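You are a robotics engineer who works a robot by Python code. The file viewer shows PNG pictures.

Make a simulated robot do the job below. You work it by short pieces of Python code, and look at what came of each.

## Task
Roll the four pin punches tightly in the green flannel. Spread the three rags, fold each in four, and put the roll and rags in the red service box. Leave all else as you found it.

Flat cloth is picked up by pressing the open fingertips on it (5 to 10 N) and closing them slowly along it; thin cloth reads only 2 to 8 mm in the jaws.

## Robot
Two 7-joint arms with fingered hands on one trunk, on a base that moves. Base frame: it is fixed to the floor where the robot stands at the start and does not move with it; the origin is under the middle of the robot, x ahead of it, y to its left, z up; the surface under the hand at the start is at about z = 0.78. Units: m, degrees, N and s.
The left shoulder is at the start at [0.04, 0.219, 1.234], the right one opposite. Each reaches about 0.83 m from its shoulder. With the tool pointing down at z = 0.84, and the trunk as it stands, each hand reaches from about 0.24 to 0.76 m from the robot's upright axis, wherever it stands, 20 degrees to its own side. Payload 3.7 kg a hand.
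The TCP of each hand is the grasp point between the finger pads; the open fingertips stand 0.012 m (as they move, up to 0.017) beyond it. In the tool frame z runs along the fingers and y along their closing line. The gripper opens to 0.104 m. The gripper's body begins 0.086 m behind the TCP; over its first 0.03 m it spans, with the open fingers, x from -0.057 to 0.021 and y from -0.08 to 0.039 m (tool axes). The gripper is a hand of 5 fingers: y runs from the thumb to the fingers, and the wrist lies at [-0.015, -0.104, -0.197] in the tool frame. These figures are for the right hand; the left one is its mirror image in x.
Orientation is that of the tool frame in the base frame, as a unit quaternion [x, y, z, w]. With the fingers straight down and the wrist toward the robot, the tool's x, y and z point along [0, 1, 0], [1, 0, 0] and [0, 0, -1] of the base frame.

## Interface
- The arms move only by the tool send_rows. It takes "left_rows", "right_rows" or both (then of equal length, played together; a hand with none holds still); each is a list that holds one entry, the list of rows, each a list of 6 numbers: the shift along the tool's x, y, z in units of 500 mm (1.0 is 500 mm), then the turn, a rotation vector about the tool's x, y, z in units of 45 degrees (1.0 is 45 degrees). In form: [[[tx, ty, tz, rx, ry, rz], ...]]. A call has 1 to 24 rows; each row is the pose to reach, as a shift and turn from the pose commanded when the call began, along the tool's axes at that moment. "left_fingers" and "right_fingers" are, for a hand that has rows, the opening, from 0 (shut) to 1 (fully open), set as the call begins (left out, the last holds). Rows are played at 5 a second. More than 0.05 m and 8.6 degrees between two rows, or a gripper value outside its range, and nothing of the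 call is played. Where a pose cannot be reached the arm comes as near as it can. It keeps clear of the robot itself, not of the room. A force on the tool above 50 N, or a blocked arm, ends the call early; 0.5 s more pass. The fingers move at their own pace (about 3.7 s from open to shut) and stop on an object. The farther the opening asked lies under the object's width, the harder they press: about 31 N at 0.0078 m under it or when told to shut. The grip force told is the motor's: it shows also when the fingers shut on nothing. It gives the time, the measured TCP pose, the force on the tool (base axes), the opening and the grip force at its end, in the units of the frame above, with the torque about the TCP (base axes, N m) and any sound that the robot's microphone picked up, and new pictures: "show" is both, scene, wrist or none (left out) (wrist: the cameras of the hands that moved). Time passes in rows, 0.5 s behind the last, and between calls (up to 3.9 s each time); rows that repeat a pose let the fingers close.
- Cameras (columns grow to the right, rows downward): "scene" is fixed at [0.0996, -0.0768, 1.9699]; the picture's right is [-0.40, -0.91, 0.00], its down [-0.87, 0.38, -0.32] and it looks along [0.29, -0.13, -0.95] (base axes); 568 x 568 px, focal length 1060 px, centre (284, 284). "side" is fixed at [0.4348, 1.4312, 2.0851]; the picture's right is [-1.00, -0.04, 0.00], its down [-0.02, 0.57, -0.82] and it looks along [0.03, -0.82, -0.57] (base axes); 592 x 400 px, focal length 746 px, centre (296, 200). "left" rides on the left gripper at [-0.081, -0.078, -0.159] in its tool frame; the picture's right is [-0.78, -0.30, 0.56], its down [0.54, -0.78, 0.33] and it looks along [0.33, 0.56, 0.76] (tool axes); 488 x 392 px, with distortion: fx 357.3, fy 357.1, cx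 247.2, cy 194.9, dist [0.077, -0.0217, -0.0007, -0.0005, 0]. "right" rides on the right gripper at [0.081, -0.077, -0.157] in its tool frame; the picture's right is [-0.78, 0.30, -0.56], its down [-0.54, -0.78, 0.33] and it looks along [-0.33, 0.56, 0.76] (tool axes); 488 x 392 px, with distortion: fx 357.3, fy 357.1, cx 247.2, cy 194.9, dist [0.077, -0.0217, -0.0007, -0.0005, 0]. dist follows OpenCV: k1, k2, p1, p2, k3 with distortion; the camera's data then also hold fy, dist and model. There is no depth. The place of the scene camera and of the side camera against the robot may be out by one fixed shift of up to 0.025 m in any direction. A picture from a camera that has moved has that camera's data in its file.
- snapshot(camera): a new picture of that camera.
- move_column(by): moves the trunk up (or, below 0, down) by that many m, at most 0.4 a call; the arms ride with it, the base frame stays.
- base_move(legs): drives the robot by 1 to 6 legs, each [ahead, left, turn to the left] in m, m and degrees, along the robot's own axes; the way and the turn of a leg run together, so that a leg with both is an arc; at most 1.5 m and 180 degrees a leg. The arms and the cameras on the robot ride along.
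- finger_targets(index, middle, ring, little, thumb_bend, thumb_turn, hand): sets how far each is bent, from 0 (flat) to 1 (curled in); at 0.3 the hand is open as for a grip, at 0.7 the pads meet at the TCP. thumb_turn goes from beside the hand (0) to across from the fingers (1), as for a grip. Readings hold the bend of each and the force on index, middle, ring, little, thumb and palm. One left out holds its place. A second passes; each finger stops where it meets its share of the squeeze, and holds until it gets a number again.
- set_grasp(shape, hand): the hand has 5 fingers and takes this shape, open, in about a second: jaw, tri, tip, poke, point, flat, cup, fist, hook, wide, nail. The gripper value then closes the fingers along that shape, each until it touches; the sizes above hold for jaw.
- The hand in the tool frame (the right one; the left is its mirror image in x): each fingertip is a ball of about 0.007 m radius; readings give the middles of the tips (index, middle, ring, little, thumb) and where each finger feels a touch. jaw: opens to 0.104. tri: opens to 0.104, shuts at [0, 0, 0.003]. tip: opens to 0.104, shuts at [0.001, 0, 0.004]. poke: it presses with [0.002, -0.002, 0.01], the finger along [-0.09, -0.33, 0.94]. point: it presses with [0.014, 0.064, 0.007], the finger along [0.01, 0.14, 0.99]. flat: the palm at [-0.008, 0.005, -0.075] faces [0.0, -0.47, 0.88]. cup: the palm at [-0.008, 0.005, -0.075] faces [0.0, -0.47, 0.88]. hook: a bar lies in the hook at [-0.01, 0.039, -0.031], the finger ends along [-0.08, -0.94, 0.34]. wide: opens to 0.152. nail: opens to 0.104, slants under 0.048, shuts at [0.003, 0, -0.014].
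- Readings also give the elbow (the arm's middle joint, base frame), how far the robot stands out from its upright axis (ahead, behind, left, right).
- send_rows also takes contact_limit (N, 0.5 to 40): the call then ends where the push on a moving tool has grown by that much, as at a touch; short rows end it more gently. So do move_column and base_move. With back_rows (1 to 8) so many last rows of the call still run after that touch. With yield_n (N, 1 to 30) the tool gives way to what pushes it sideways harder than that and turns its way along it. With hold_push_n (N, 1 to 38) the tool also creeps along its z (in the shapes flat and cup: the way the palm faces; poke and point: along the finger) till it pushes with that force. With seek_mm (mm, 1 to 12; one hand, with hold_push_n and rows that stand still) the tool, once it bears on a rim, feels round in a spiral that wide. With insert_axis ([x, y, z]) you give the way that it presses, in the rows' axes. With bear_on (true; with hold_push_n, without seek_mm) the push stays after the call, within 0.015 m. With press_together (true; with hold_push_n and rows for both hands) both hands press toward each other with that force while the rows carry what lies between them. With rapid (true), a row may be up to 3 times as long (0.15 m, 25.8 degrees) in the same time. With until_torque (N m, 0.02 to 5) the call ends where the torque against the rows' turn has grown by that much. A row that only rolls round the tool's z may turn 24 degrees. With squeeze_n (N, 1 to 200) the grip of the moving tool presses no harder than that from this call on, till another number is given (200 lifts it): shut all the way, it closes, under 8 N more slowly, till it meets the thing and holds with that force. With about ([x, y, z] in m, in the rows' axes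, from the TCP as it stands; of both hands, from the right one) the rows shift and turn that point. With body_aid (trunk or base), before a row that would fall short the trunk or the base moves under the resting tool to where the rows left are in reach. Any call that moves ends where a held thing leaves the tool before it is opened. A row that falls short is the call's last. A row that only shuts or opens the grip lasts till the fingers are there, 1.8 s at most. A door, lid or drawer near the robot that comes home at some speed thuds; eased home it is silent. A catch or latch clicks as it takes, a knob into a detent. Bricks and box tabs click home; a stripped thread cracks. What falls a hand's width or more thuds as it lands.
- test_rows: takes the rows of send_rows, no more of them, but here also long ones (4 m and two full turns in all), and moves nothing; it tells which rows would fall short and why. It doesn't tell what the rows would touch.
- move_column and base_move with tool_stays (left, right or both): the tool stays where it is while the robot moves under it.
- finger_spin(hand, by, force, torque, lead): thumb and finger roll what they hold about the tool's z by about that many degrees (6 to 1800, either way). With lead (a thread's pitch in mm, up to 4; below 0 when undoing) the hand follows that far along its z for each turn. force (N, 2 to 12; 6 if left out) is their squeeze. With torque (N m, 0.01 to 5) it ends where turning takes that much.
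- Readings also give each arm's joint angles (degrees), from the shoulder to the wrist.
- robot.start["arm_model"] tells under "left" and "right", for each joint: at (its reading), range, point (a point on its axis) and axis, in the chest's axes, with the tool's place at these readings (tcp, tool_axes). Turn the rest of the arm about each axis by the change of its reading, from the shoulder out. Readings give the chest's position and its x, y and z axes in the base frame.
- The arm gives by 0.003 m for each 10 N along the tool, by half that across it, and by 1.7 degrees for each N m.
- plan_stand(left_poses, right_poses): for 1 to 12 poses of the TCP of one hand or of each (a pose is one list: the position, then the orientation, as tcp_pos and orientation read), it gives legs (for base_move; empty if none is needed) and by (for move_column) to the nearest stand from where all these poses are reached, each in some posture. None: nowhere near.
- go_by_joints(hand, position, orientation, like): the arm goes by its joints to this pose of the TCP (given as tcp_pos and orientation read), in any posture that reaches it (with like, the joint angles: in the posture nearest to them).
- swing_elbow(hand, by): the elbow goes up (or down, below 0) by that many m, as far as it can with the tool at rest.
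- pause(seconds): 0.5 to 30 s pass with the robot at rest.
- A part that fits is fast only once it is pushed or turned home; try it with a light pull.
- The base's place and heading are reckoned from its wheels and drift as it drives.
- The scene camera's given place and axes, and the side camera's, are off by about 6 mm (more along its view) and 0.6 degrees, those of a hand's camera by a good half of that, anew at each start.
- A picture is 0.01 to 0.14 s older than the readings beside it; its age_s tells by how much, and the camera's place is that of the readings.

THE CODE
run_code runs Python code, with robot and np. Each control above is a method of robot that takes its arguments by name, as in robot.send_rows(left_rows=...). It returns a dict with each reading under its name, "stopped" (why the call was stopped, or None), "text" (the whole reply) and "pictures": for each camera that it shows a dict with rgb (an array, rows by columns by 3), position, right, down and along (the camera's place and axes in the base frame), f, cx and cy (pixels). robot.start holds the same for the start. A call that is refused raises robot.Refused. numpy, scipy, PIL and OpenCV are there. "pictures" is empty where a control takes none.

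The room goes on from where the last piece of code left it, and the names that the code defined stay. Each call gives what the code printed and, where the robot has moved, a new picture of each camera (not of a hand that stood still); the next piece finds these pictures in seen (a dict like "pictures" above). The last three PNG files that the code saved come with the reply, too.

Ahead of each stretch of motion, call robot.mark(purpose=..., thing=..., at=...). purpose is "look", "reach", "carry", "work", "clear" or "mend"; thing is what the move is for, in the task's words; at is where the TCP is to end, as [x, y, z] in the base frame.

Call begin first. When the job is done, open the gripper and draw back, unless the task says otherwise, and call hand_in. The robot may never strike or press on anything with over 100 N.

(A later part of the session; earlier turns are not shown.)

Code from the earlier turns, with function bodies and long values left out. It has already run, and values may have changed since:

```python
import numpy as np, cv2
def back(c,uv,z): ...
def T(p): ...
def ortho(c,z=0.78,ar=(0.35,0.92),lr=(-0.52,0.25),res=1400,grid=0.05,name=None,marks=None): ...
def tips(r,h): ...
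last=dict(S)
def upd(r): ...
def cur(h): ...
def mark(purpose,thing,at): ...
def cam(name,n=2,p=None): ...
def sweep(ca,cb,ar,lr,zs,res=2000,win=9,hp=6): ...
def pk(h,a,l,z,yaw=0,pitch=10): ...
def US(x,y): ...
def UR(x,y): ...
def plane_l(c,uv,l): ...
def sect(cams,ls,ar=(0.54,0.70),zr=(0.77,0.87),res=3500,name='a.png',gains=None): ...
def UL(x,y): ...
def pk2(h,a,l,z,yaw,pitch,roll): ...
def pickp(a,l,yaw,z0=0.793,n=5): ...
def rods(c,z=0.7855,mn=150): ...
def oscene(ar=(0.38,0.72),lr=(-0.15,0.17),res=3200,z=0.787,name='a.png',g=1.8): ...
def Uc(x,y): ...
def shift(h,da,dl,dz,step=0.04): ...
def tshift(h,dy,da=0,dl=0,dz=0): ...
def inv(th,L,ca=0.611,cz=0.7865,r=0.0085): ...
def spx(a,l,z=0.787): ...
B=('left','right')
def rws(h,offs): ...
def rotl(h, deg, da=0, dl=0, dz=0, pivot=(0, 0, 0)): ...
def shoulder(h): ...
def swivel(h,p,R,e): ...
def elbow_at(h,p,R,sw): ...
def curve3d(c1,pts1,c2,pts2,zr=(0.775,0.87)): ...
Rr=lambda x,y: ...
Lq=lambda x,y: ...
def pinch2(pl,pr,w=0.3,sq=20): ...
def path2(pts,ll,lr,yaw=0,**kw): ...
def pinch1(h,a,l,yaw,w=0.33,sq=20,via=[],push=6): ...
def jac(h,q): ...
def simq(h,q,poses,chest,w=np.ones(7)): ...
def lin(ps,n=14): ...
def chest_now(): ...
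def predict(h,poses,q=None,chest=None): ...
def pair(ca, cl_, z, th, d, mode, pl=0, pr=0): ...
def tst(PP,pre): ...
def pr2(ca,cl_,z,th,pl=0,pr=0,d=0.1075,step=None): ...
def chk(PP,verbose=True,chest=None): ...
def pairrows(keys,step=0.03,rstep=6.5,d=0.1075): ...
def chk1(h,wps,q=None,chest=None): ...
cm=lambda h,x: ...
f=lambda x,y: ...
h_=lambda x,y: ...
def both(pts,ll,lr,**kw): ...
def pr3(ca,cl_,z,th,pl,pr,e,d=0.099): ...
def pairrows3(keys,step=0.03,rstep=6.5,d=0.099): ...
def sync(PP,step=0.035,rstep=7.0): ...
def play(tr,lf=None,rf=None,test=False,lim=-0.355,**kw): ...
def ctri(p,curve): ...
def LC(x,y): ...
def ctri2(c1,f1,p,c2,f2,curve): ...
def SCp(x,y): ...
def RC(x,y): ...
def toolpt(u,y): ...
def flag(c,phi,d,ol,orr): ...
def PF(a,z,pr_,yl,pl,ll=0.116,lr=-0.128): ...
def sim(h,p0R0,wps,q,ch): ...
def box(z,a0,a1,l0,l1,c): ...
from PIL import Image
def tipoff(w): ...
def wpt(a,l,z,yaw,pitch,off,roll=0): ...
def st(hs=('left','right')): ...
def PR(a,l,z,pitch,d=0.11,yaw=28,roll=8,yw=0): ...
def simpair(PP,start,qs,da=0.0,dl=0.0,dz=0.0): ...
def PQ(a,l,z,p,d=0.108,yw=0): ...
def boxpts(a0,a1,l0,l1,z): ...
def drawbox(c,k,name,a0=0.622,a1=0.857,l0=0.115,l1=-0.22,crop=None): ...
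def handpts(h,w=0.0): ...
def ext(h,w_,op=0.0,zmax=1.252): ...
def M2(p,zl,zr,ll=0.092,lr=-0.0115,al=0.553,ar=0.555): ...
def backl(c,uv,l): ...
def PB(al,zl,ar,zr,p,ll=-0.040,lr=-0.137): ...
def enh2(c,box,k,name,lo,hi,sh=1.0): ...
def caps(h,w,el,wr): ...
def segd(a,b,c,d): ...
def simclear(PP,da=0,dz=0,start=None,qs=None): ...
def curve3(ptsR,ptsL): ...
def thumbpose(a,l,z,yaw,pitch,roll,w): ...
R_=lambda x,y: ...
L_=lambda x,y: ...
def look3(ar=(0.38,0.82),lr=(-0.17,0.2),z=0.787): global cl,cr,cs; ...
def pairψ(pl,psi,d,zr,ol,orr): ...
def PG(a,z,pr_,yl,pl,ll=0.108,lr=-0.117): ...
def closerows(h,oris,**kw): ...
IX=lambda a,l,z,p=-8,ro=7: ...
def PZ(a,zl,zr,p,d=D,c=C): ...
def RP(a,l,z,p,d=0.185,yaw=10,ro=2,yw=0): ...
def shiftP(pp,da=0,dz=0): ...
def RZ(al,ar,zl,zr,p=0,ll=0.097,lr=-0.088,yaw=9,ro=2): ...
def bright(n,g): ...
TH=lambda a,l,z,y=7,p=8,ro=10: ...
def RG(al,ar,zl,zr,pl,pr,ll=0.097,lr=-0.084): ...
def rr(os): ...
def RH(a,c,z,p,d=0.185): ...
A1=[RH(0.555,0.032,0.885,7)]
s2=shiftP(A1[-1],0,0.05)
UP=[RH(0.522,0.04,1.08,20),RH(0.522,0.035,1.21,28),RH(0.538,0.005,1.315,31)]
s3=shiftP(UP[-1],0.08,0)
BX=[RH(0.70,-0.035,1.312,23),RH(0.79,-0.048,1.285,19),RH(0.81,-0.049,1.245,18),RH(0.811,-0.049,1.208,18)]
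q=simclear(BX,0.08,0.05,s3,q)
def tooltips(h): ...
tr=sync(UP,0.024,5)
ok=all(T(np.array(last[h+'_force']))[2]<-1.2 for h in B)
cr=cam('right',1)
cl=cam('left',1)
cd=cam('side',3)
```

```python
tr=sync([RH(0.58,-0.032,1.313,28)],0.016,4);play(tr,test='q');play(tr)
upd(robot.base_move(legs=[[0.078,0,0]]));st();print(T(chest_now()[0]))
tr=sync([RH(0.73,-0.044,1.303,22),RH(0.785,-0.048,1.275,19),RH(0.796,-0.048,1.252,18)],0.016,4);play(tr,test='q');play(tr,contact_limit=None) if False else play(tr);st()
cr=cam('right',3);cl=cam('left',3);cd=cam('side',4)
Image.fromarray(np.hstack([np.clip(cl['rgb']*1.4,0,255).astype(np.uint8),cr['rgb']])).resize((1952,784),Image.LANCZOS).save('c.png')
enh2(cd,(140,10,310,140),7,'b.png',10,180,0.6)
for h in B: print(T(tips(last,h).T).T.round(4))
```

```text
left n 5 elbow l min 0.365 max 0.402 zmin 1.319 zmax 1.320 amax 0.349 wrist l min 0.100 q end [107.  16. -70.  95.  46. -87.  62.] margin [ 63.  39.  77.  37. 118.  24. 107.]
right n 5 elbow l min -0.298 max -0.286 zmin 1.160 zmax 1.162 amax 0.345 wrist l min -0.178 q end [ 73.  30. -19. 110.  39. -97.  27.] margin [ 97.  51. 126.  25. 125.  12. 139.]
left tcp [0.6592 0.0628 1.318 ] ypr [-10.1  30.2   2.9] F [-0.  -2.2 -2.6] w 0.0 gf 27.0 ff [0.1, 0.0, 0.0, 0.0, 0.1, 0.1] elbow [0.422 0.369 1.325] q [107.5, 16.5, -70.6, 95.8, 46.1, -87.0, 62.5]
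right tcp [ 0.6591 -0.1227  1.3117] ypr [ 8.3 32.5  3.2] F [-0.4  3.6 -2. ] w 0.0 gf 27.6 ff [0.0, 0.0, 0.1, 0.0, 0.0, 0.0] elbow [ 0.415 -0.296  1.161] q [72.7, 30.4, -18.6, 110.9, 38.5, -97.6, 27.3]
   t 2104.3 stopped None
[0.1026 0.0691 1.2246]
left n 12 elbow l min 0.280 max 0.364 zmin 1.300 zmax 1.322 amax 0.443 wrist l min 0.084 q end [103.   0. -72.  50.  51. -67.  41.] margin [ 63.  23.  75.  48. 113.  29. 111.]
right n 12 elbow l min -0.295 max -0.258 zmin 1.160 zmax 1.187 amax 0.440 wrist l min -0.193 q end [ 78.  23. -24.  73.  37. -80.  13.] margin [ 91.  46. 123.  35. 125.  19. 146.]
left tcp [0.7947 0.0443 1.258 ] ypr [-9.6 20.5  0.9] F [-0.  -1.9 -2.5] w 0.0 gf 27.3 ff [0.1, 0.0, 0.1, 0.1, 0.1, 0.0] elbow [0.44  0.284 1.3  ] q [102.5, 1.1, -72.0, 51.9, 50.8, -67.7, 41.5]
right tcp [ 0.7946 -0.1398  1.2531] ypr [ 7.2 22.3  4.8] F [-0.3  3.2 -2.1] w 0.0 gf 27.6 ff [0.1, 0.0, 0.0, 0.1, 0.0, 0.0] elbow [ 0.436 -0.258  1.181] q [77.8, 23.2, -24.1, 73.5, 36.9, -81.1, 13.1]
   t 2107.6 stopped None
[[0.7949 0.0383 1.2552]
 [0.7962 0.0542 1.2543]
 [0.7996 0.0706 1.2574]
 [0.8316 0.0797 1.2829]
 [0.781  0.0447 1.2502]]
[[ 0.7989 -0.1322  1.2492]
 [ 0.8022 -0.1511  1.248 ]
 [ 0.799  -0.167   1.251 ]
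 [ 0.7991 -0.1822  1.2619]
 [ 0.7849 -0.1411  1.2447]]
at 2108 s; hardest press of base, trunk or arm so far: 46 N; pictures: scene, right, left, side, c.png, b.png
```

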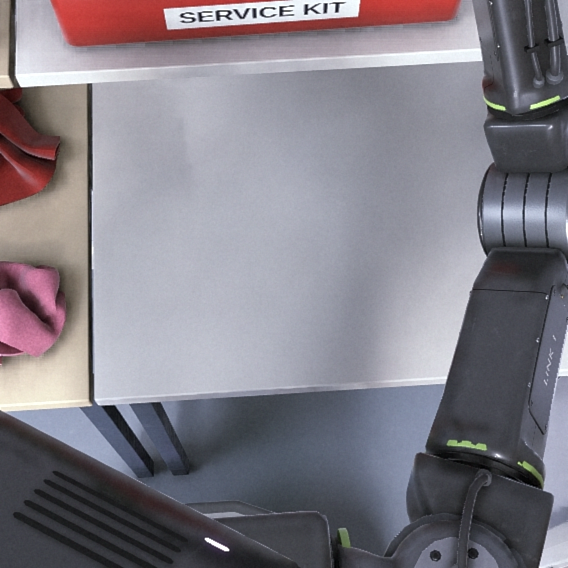

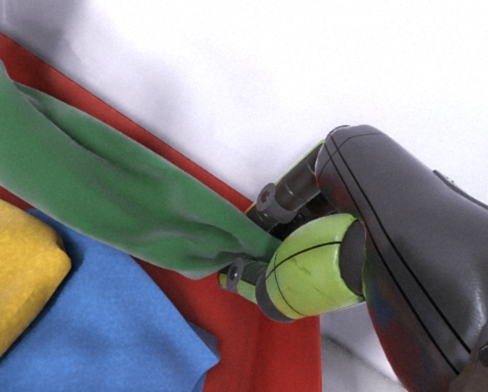

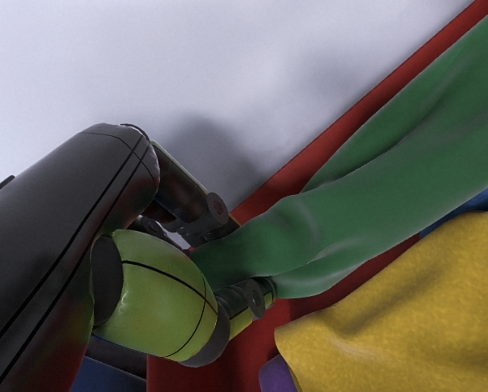

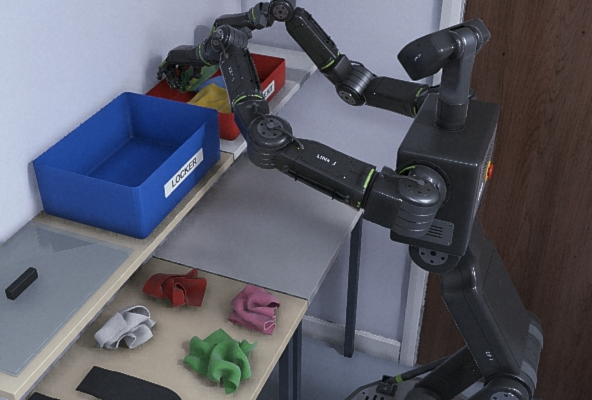

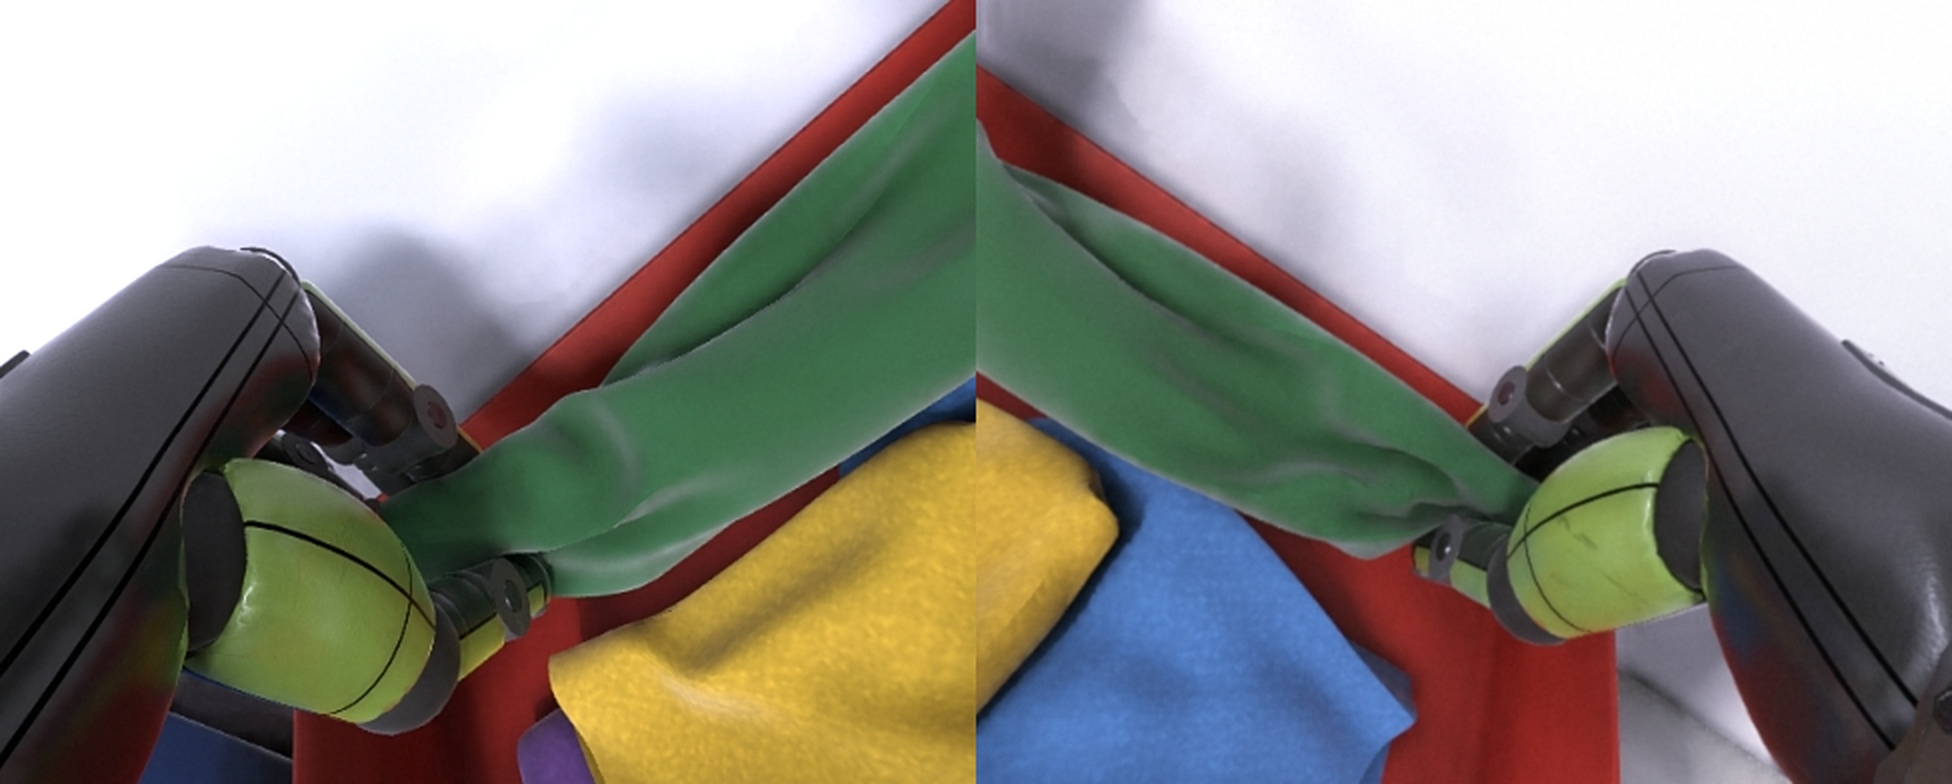

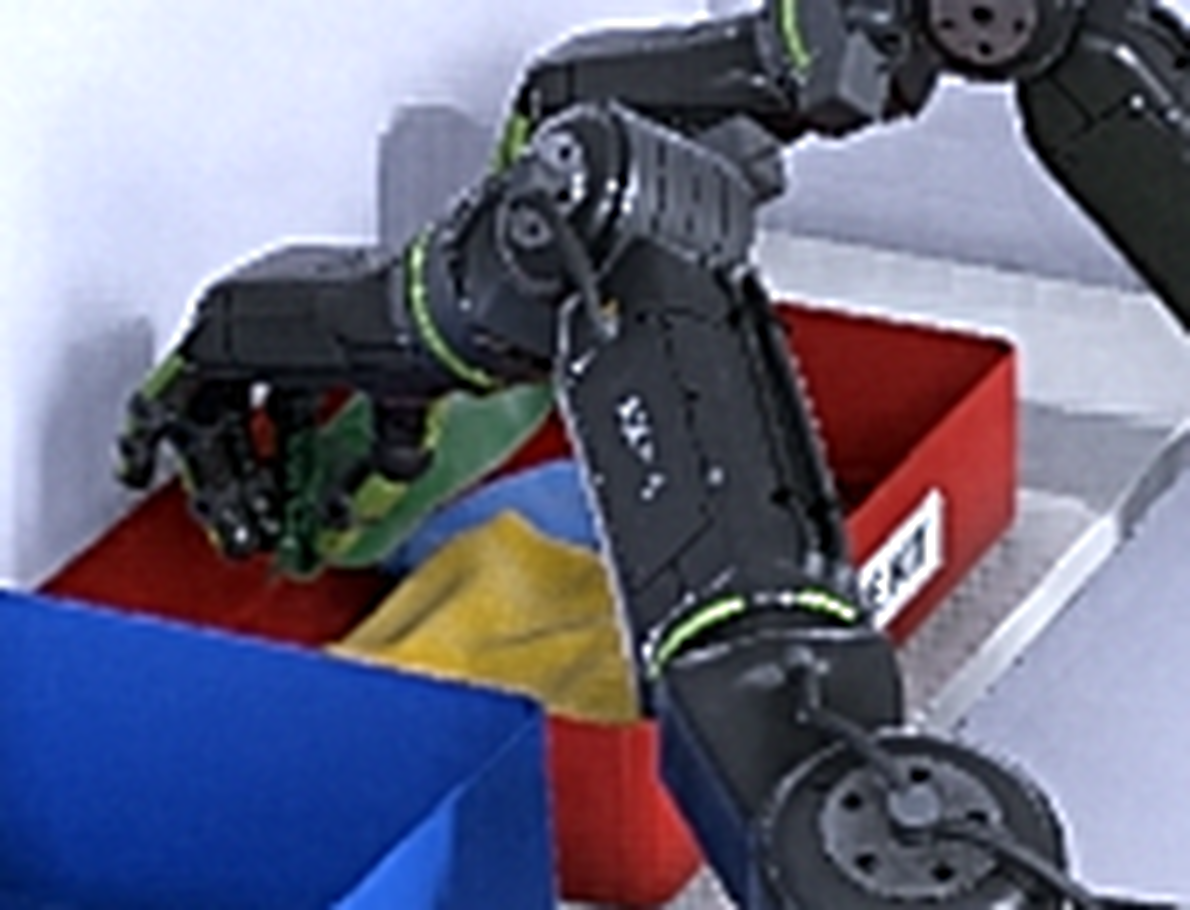

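```python
for c,uvs in ((cl,[(240,211),(350,112),(470,3)]),(cr,[(2,34),(130,122),(248,201),(320,330),(320,385)])):
    print([T(back(c,uv,1.245)).round(3).tolist() for uv in uvs])
for z in (1.228,1.214):
    r=play(sync([RH(0.801,-0.047,z,17)],0.006,4),contact_limit=6);st()
cr=cam('right',3);cl=cam('left',3);cd=cam('side',4)
Image.fromarray(np.hstack([np.clip(cl['rgb']*1.4,0,255).astype(np.uint8),cr['rgb']])).resize((1952,784),Image.LANCZOS).save('c.png')
enh2(cd,(140,10,310,140),7,'b.png',10,180,0.6)
```

```text
[[0.856, 0.043, 1.245], [0.861, -0.052, 1.245], [0.867, -0.139, 1.245]]
[[0.852, 0.04, 1.245], [0.853, -0.044, 1.245], [0.856, -0.138, 1.245], [0.787, -0.204, 1.245], [0.755, -0.204, 1.245]]
left tcp [0.8012 0.0448 1.2346] ypr [-9.4 19.4  0.9] F [ 0.2 -2.3 -2.3] w 0.0 gf 27.2 ff [0.0, 0.0, 0.0, 0.1, 0.0, 0.0] elbow [0.442 0.283 1.289] q [100.4, 0.8, -72.4, 51.0, 50.1, -66.4, 41.4]
right tcp [ 0.8014 -0.1396  1.2279] ypr [ 6.8 21.7  4.8] F [-0.4  3.4 -2.3] w 0.0 gf 27.0 ff [0.0, 0.0, 0.0, 0.1, 0.0, 0.0] elbow [ 0.433 -0.258  1.168] q [75.1, 23.1, -24.3, 73.4, 36.1, -79.0, 13.4]
   t 2109.3 stopped None
left tcp [0.8005 0.0463 1.2198] ypr [-9.5 18.9  0.9] F [-0.2 -3.  -2.2] w 0.0 gf 26.8 ff [0.0, 0.0, 0.1, 0.0, 0.0, 0.1] elbow [0.444 0.287 1.28 ] q [98.8, 1.6, -72.7, 52.6, 49.2, -66.3, 42.4]
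right tcp [ 0.8002 -0.1398  1.214 ] ypr [ 6.7 21.2  5.1] F [-0.1  3.9 -2.1] w 0.0 gf 27.5 ff [0.1, 0.0, 0.1, 0.0, 0.0, 0.0] elbow [ 0.431 -0.26   1.159] q [73.3, 23.5, -24.2, 74.4, 36.1, -78.6, 13.6]
   t 2110.7 stopped None
at 2113 s; hardest press of base, trunk or arm so far: 46 N; pictures: scene, right, left, side, c.png, b.png
```

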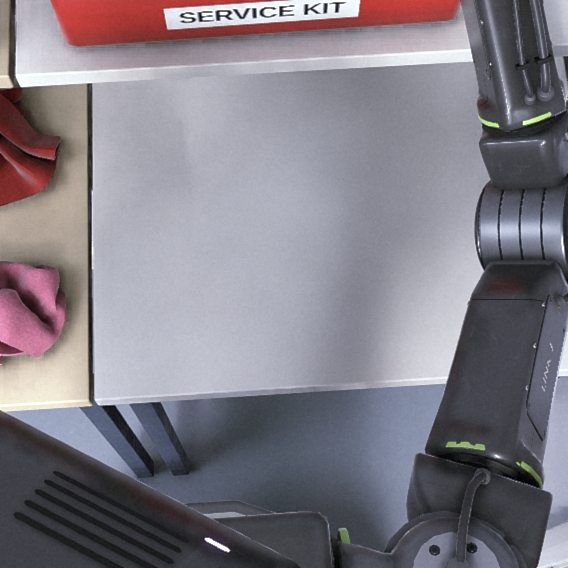

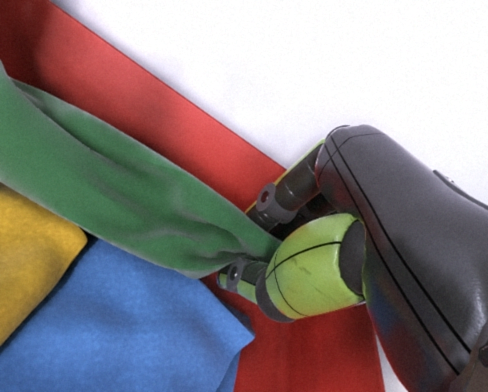

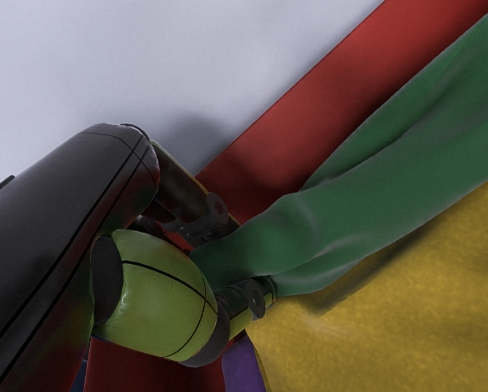

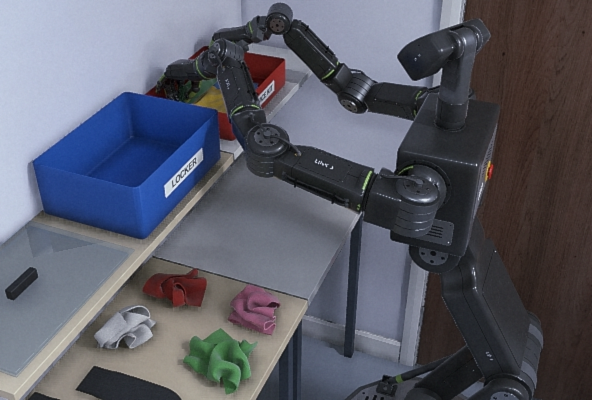

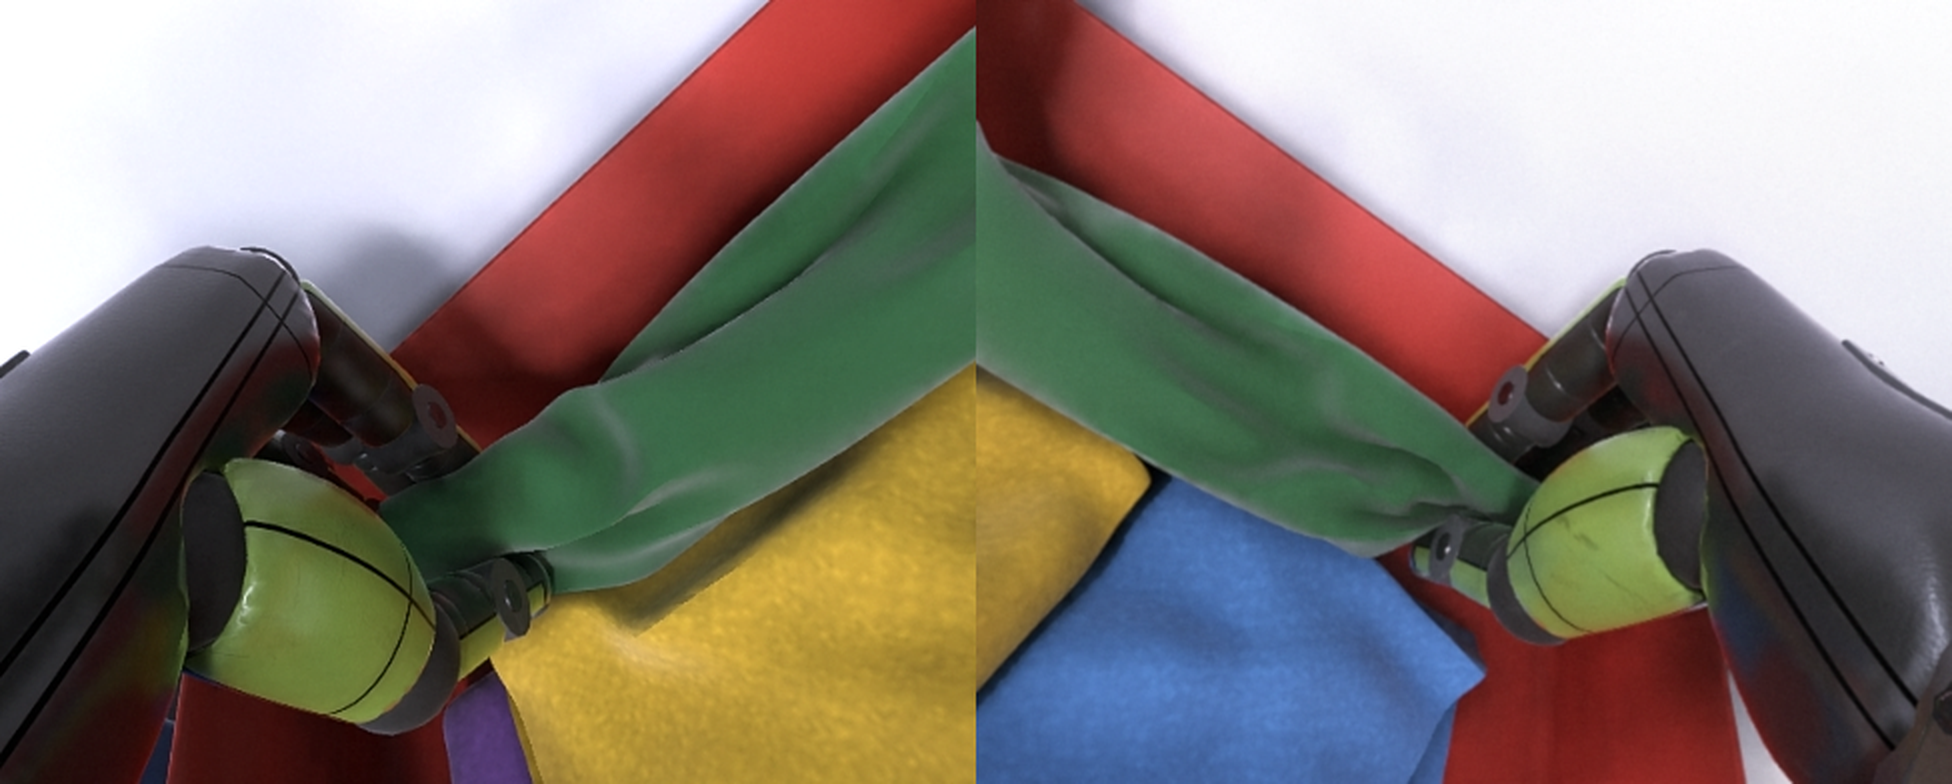

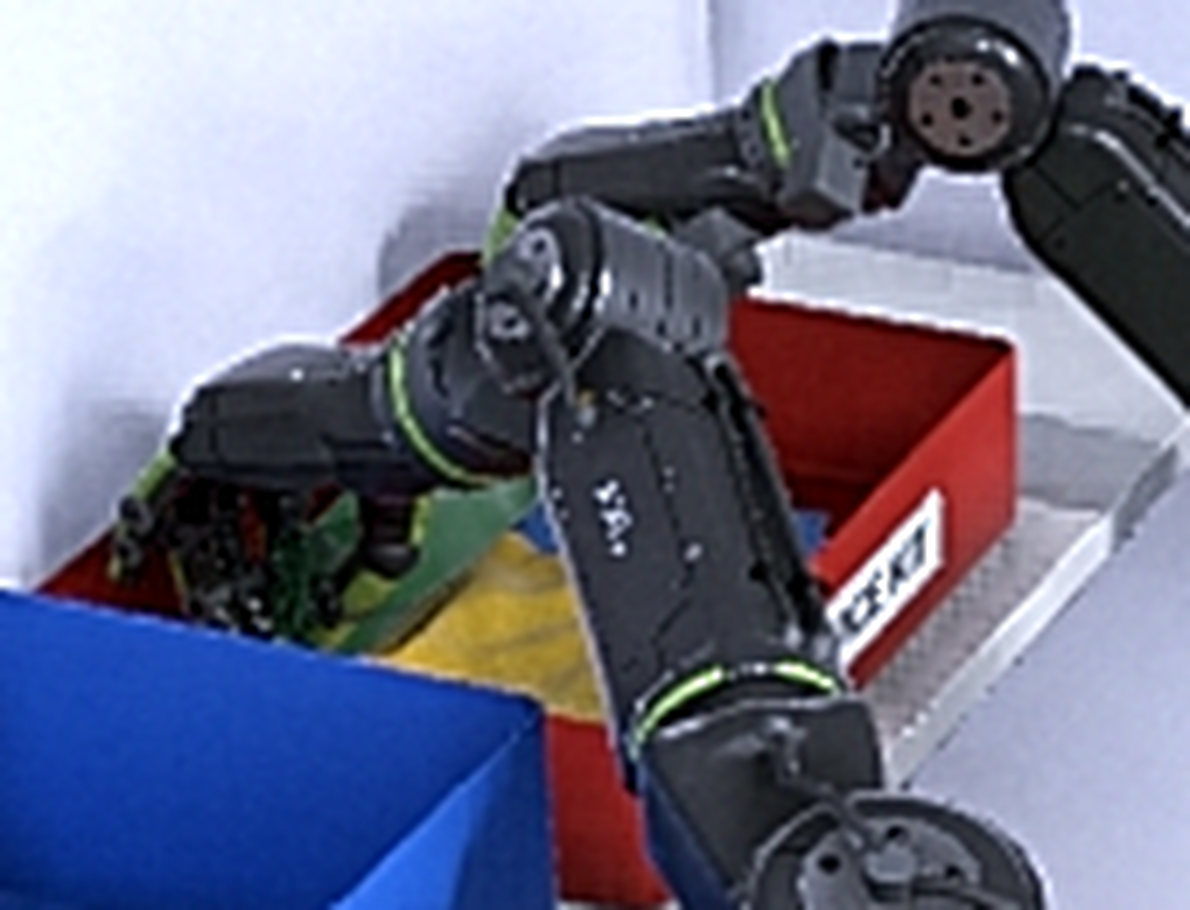

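```python
def Fz(h): return T(np.array(last[h+'_force']))[2]
for z in (1.203,1.196,1.190):
    r=play(sync([RH(0.801,-0.047,z,15.5,0.184)],0.005,4),contact_limit=4);st()
    if Fz('left')>-0.5 and Fz('right')>-0.9: break
cr=cam('right',3);cl=cam('left',3);cd=cam('side',4)
Image.fromarray(np.hstack([np.clip(cl['rgb']*1.4,0,255).astype(np.uint8),cr['rgb']])).resize((1952,784),Image.LANCZOS).save('c.png')
for h in B: print(T(tips(last,h).T).T.round(4))
```

```text
left tcp [0.8014 0.045  1.2095] ypr [-9.7 18.1  0.5] F [-0.1 -1.6 -1.9] w 0.0 gf 27.3 ff [0.0, 0.0, 0.0, 0.0, 0.0, 0.0] elbow [0.444 0.286 1.275] q [97.9, 1.3, -72.6, 52.0, 49.4, -65.8, 41.9]
right tcp [ 0.8011 -0.1391  1.2035] ypr [ 6.2 20.3  5.4] F [-0.2  2.9 -1.3] w 0.0 gf 26.9 ff [0.1, 0.0, 0.1, 0.0, 0.1, 0.0] elbow [ 0.43  -0.259  1.155] q [72.5, 23.3, -24.4, 74.1, 35.8, -78.3, 14.1]
   t 2116.2 stopped None
left tcp [0.8007 0.0451 1.2025] ypr [-9.6 17.6  0.5] F [ 0.  -0.3  0.2] w 0.0 gf 27.0 ff [0.0, 0.1, 0.0, 0.1, 0.1, 0.0] elbow [0.444 0.285 1.272] q [97.3, 1.3, -72.6, 52.0, 49.3, -65.9, 42.0]
right tcp [ 0.8012 -0.1388  1.1967] ypr [ 5.7 19.8  5.6] F [-0.2  1.9  0.3] w 0.0 gf 27.6 ff [0.0, 0.0, 0.0, 0.1, 0.0, 0.0] elbow [ 0.43  -0.259  1.152] q [71.9, 23.2, -24.5, 74.1, 35.4, -78.3, 14.6]
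   t 2117.4 stopped None
[[0.8007 0.0391 1.1997]
 [0.802  0.055  1.1987]
 [0.8056 0.0714 1.2017]
 [0.839  0.0804 1.2255]
 [0.7866 0.0456 1.1955]]
[[ 0.8056 -0.1313  1.1926]
 [ 0.8084 -0.1502  1.1912]
 [ 0.805  -0.1661  1.1942]
 [ 0.8053 -0.1814  1.2049]
 [ 0.7912 -0.1398  1.1887]]
at 2118 s; hardest press of base, trunk or arm so far: 46 N; pictures: scene, right, left, side, c.png
```

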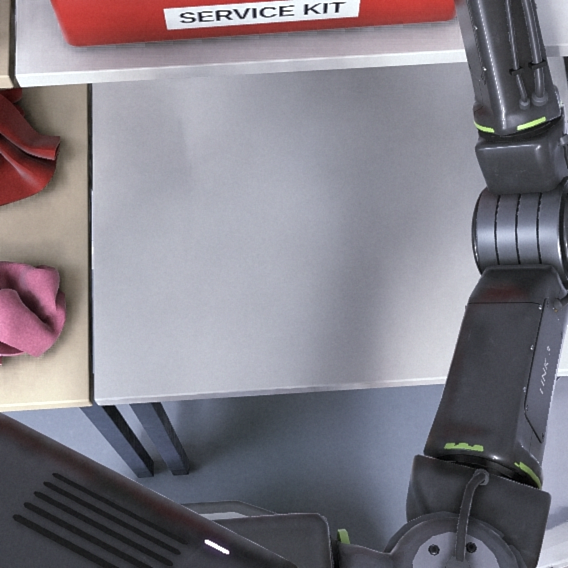

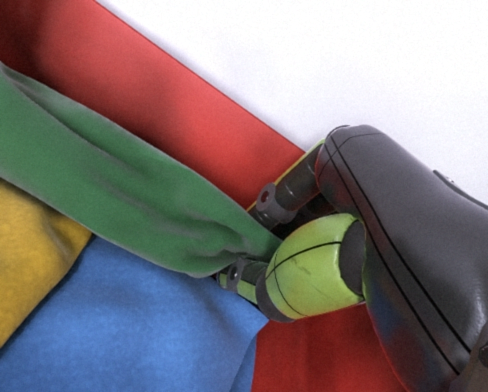

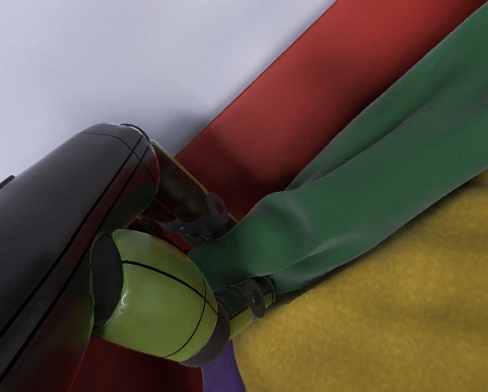

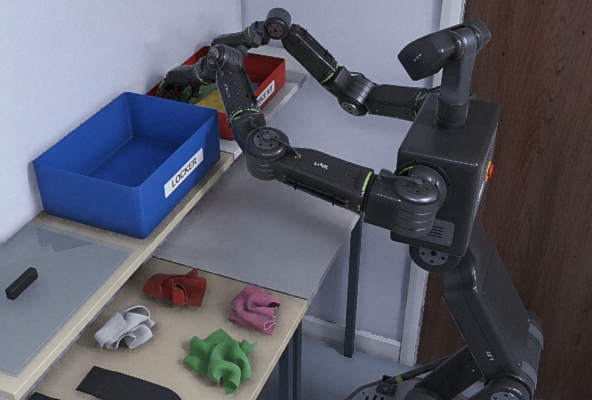

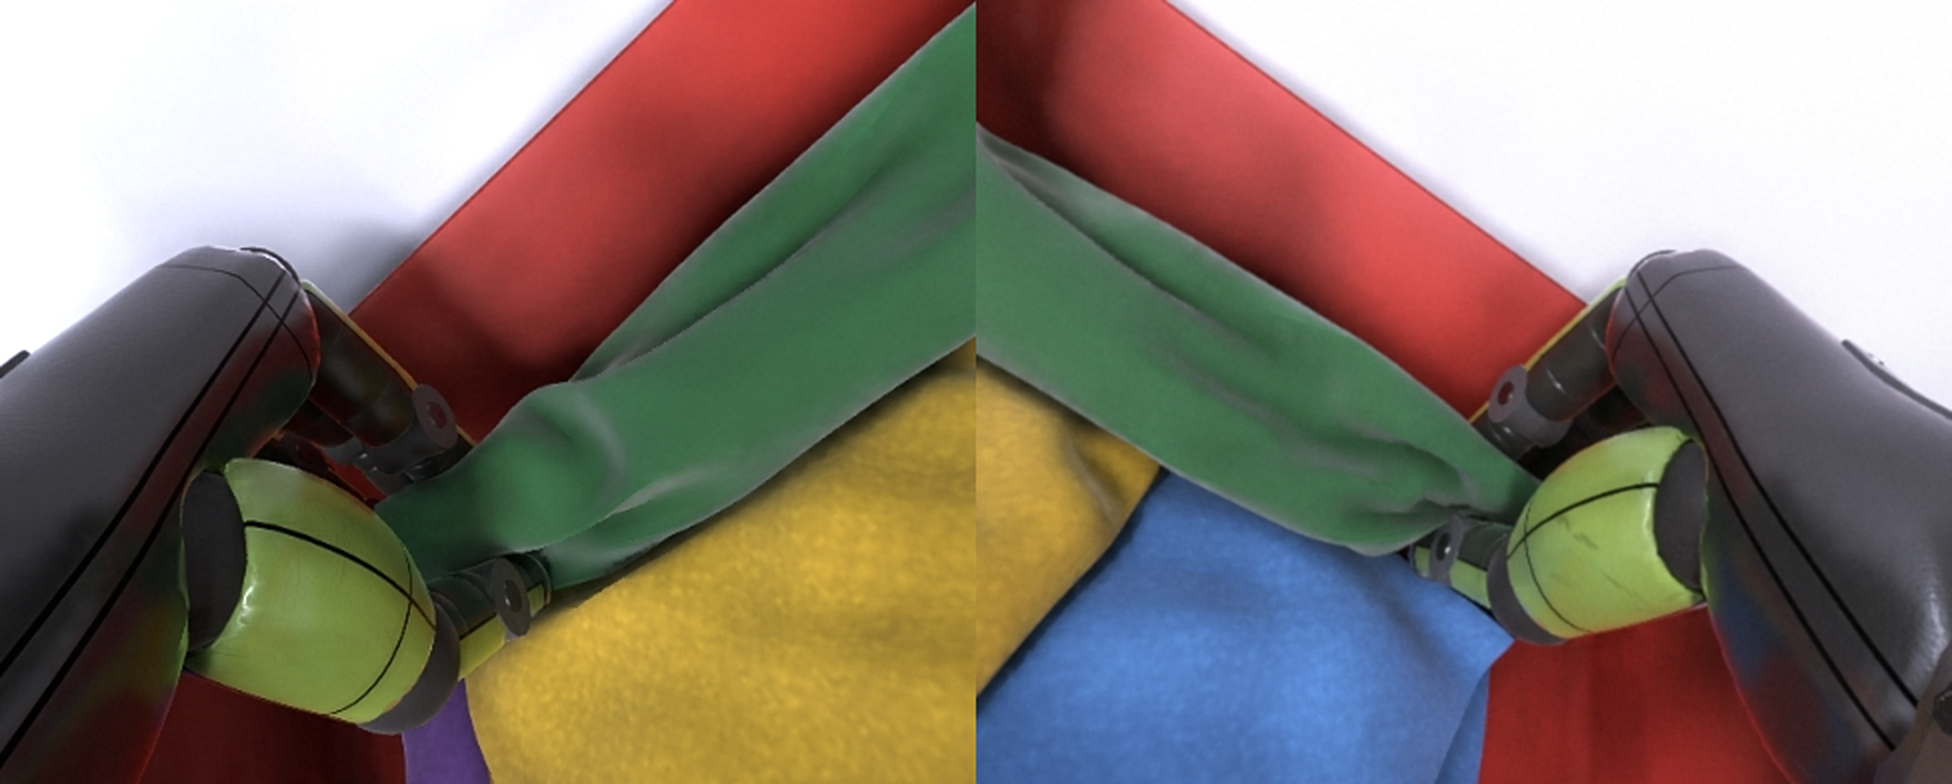

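```python
mark('clear','flannel roll',[0.70,-0.13,1.31])
tr=sync([RH(0.801,-0.047,1.203,13,0.184)],0.004,3);tr={h:t+[t[-1]]*max(0,5-len(t)) for h,t in tr.items()}
play(tr,0.21,0.21,contact_limit=5);st()
cr=cam('right',2);cl=cam('left',2)
im0=np.hstack([np.clip(cl['rgb']*1.4,0,255).astype(np.uint8),cr['rgb']])
play(sync([RH(0.800,-0.045,1.222,13,0.188),RH(0.798,-0.044,1.245,13,0.194)],0.008,3),contact_limit=5);st()
cr=cam('right',3);cl=cam('left',3);cd=cam('side',4)
Image.fromarray(np.vstack([im0,np.hstack([np.clip(cl['rgb']*1.4,0,255).astype(np.uint8),cr['rgb']])])).resize((1756,1410),Image.LANCZOS).save('c.png')
```

```text
left tcp [0.8011 0.0456 1.2089] ypr [-9.  15.5  0. ] F [-0.4  0.1  0.1] w 0.0239 gf 0.0 ff [0.2, 0.1, 0.0, 0.1, 0.1, 0.1] elbow [0.444 0.276 1.279] q [98.5, -0.5, -71.5, 47.7, 51.5, -67.0, 39.4]
right tcp [ 0.8009 -0.1392  1.2019] ypr [ 5.6 17.4  5.7] F [-0.4  1.3 -0.3] w 0.0216 gf 0.1 ff [0.1, 0.1, 0.0, 0.0, 0.0, 0.1] elbow [ 0.434 -0.254  1.163] q [74.4, 22.4, -24.9, 71.1, 36.0, -80.5, 14.0]
   t 2119.4 stopped None
left tcp [0.798  0.0536 1.2506] ypr [-9.4 15.4  0.2] F [-0.2  0.   0.3] w 0.0205 gf 0.0 ff [0.0, 0.0, 0.0, 0.0, 0.0, 0.0] elbow [0.436 0.272 1.308] q [104.0, -1.1, -72.6, 43.4, 57.6, -68.1, 35.5]
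right tcp [ 0.7978 -0.1413  1.2455] ypr [ 5.6 17.4  5.7] F [-0.4  1.6 -0.3] w 0.0216 gf 0.1 ff [0.0, 0.0, 0.0, 0.0, 0.1, 0.0] elbow [ 0.44  -0.249  1.194] q [80.6, 21.4, -24.8, 67.4, 36.6, -83.7, 12.9]
   t 2121.8 stopped None
at 2122 s; hardest press of base, trunk or arm so far: 46 N; pictures: scene, right, left, side, c.png
```

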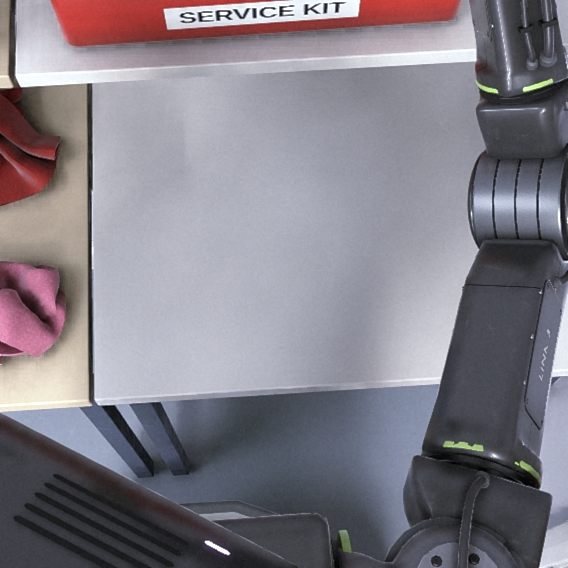

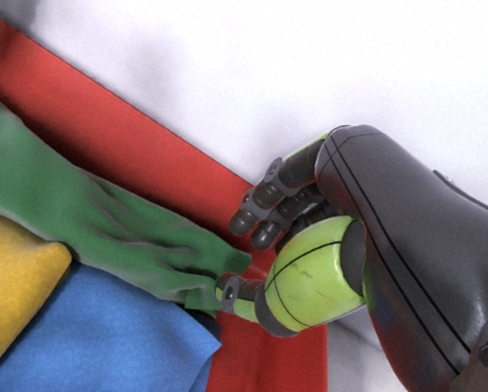

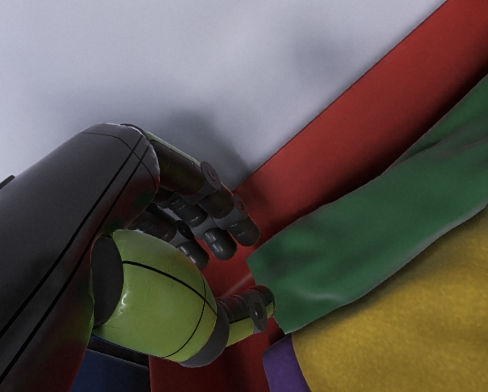

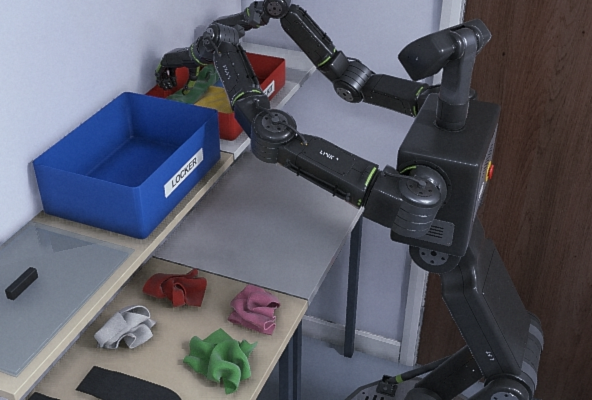

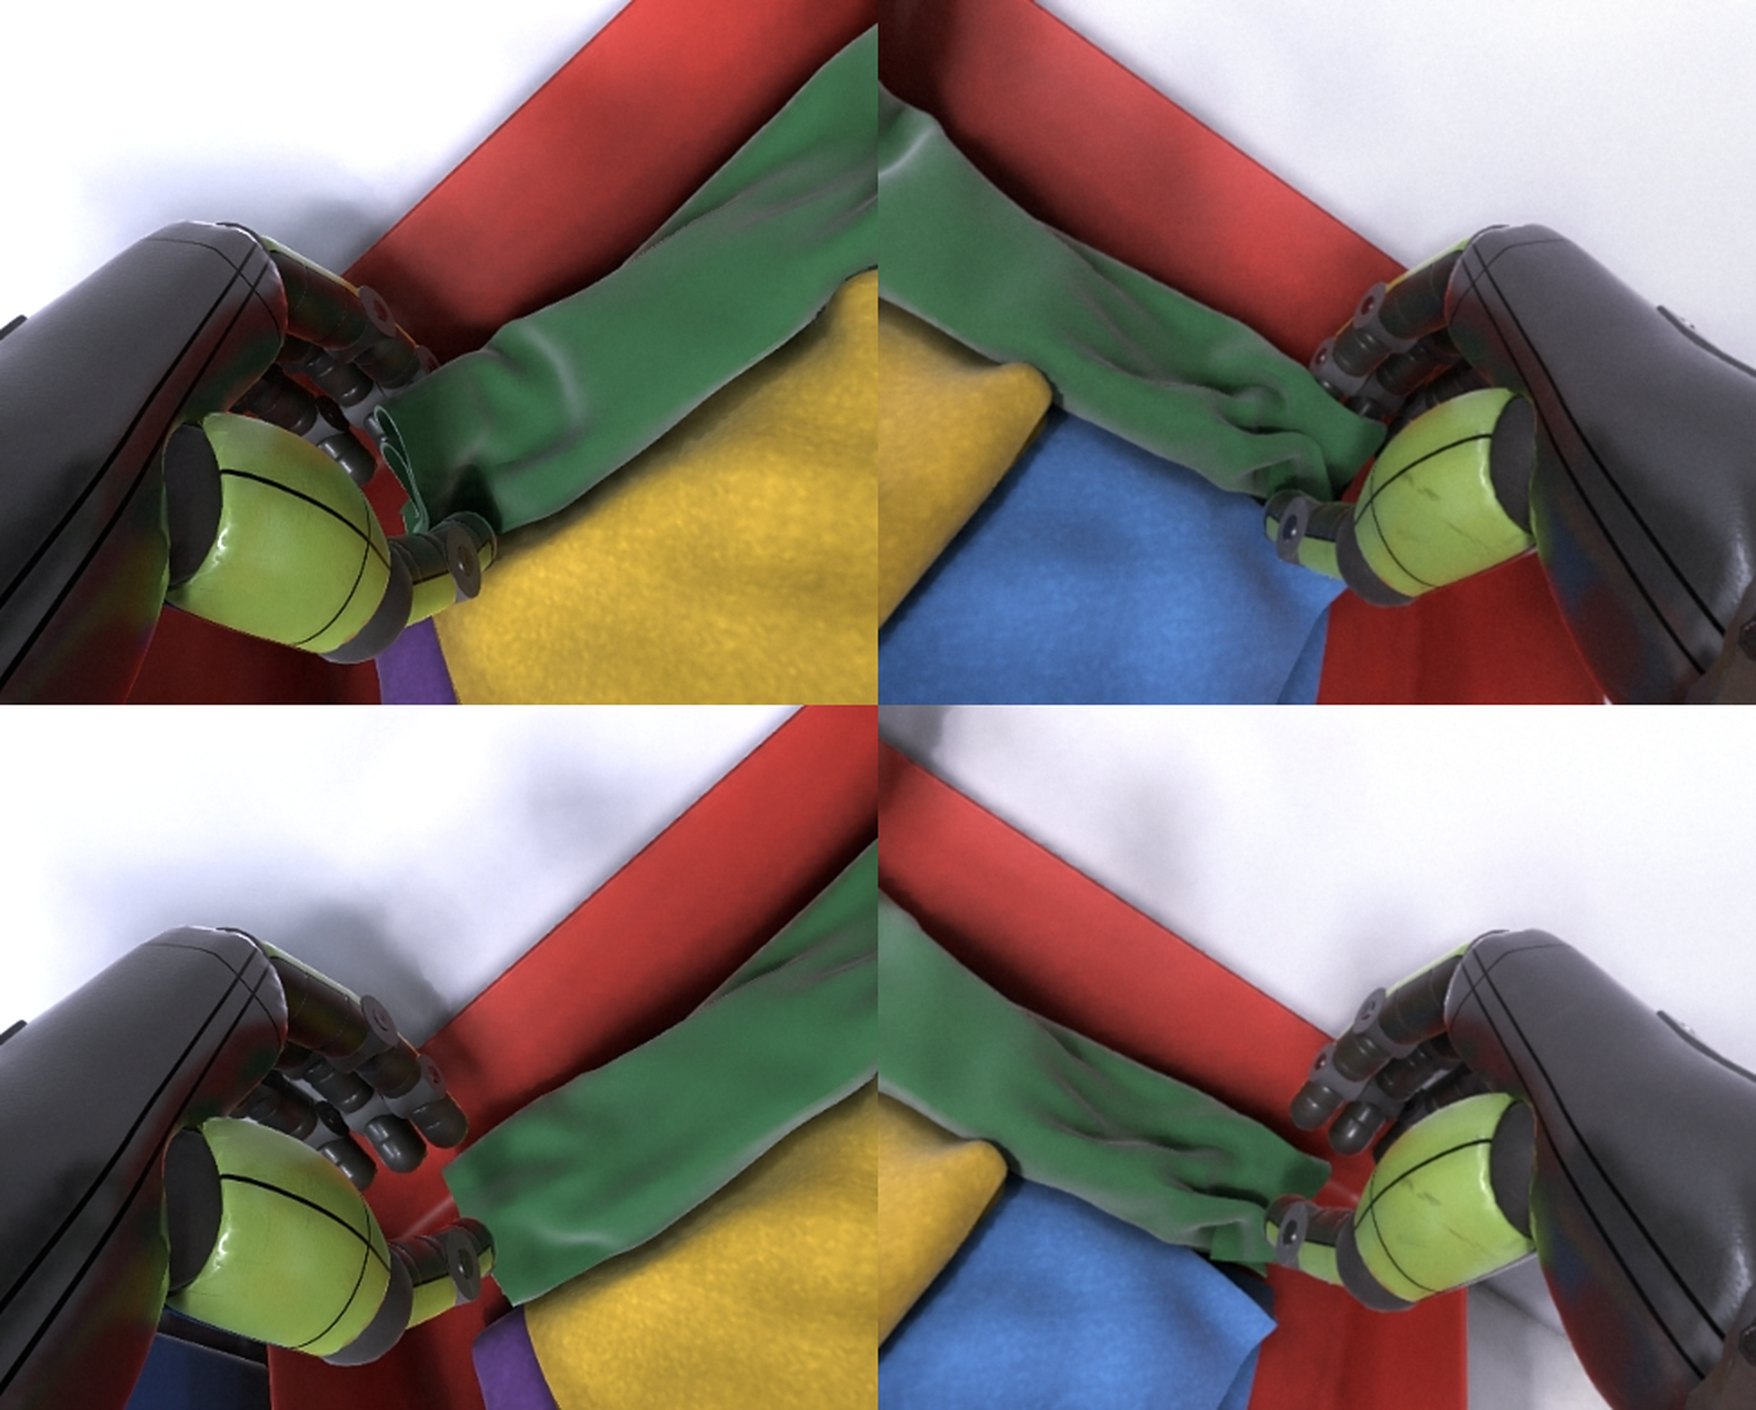

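```python
tr=sync([RH(0.775,-0.042,1.295,12,0.195),RH(0.705,-0.04,1.325,11,0.20)],0.022,5);play(tr,test='q');play(tr,0.3,0.3);st()
cr=cam('right',6);cl=cam('left',6);cd=cam('side',6)
ortho(cr,1.19,(0.60,0.88),(-0.23,0.13),3000,0.02,'a.png')
ortho(cl,1.19,(0.60,0.88),(-0.23,0.13),3000,0.02,'b.png');bright('b.png',1.4)
Image.fromarray(np.hstack([np.clip(cl['rgb']*1.4,0,255).astype(np.uint8),cr['rgb']])).resize((1952,784),Image.LANCZOS).save('c.png')
```

```text
left n 7 elbow l min 0.267 max 0.311 zmin 1.312 zmax 1.349 amax 0.437 wrist l min 0.093 q end [112.   6. -69.  62.  62. -85.  44.] margin [ 58.  21.  75.  40. 102.  30. 128.]
right n 7 elbow l min -0.264 max -0.247 zmin 1.200 zmax 1.226 amax 0.445 wrist l min -0.191 q end [  87.   24.  -22.   81.   41. -103.   20.] margin [ 83.  44. 122.  63. 123.  12. 152.]
left tcp [0.7043 0.0594 1.3314] ypr [-9.2 13.5 -0.3] F [-0.2  0.2  0.5] w 0.0304 gf 0.1 ff [0.0, 0.0, 0.1, 0.0, 0.1, 0.1] elbow [0.422 0.313 1.35 ] q [111.9, 6.3, -68.6, 62.8, 62.4, -85.1, 44.0]
right tcp [ 0.7048 -0.1396  1.3247] ypr [ 4.9 15.5  6. ] F [-0.4  0.8  0.2] w 0.0299 gf 0.0 ff [0.0, 0.0, 0.1, 0.1, 0.0, 0.0] elbow [ 0.437 -0.263  1.226] q [86.7, 23.9, -21.9, 81.8, 40.3, -104.0, 20.3]
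   t 2123.6 stopped None
at 2124 s; hardest press of base, trunk or arm so far: 46 N; pictures: scene, right, left, side, a.png, b.png, c.png
```

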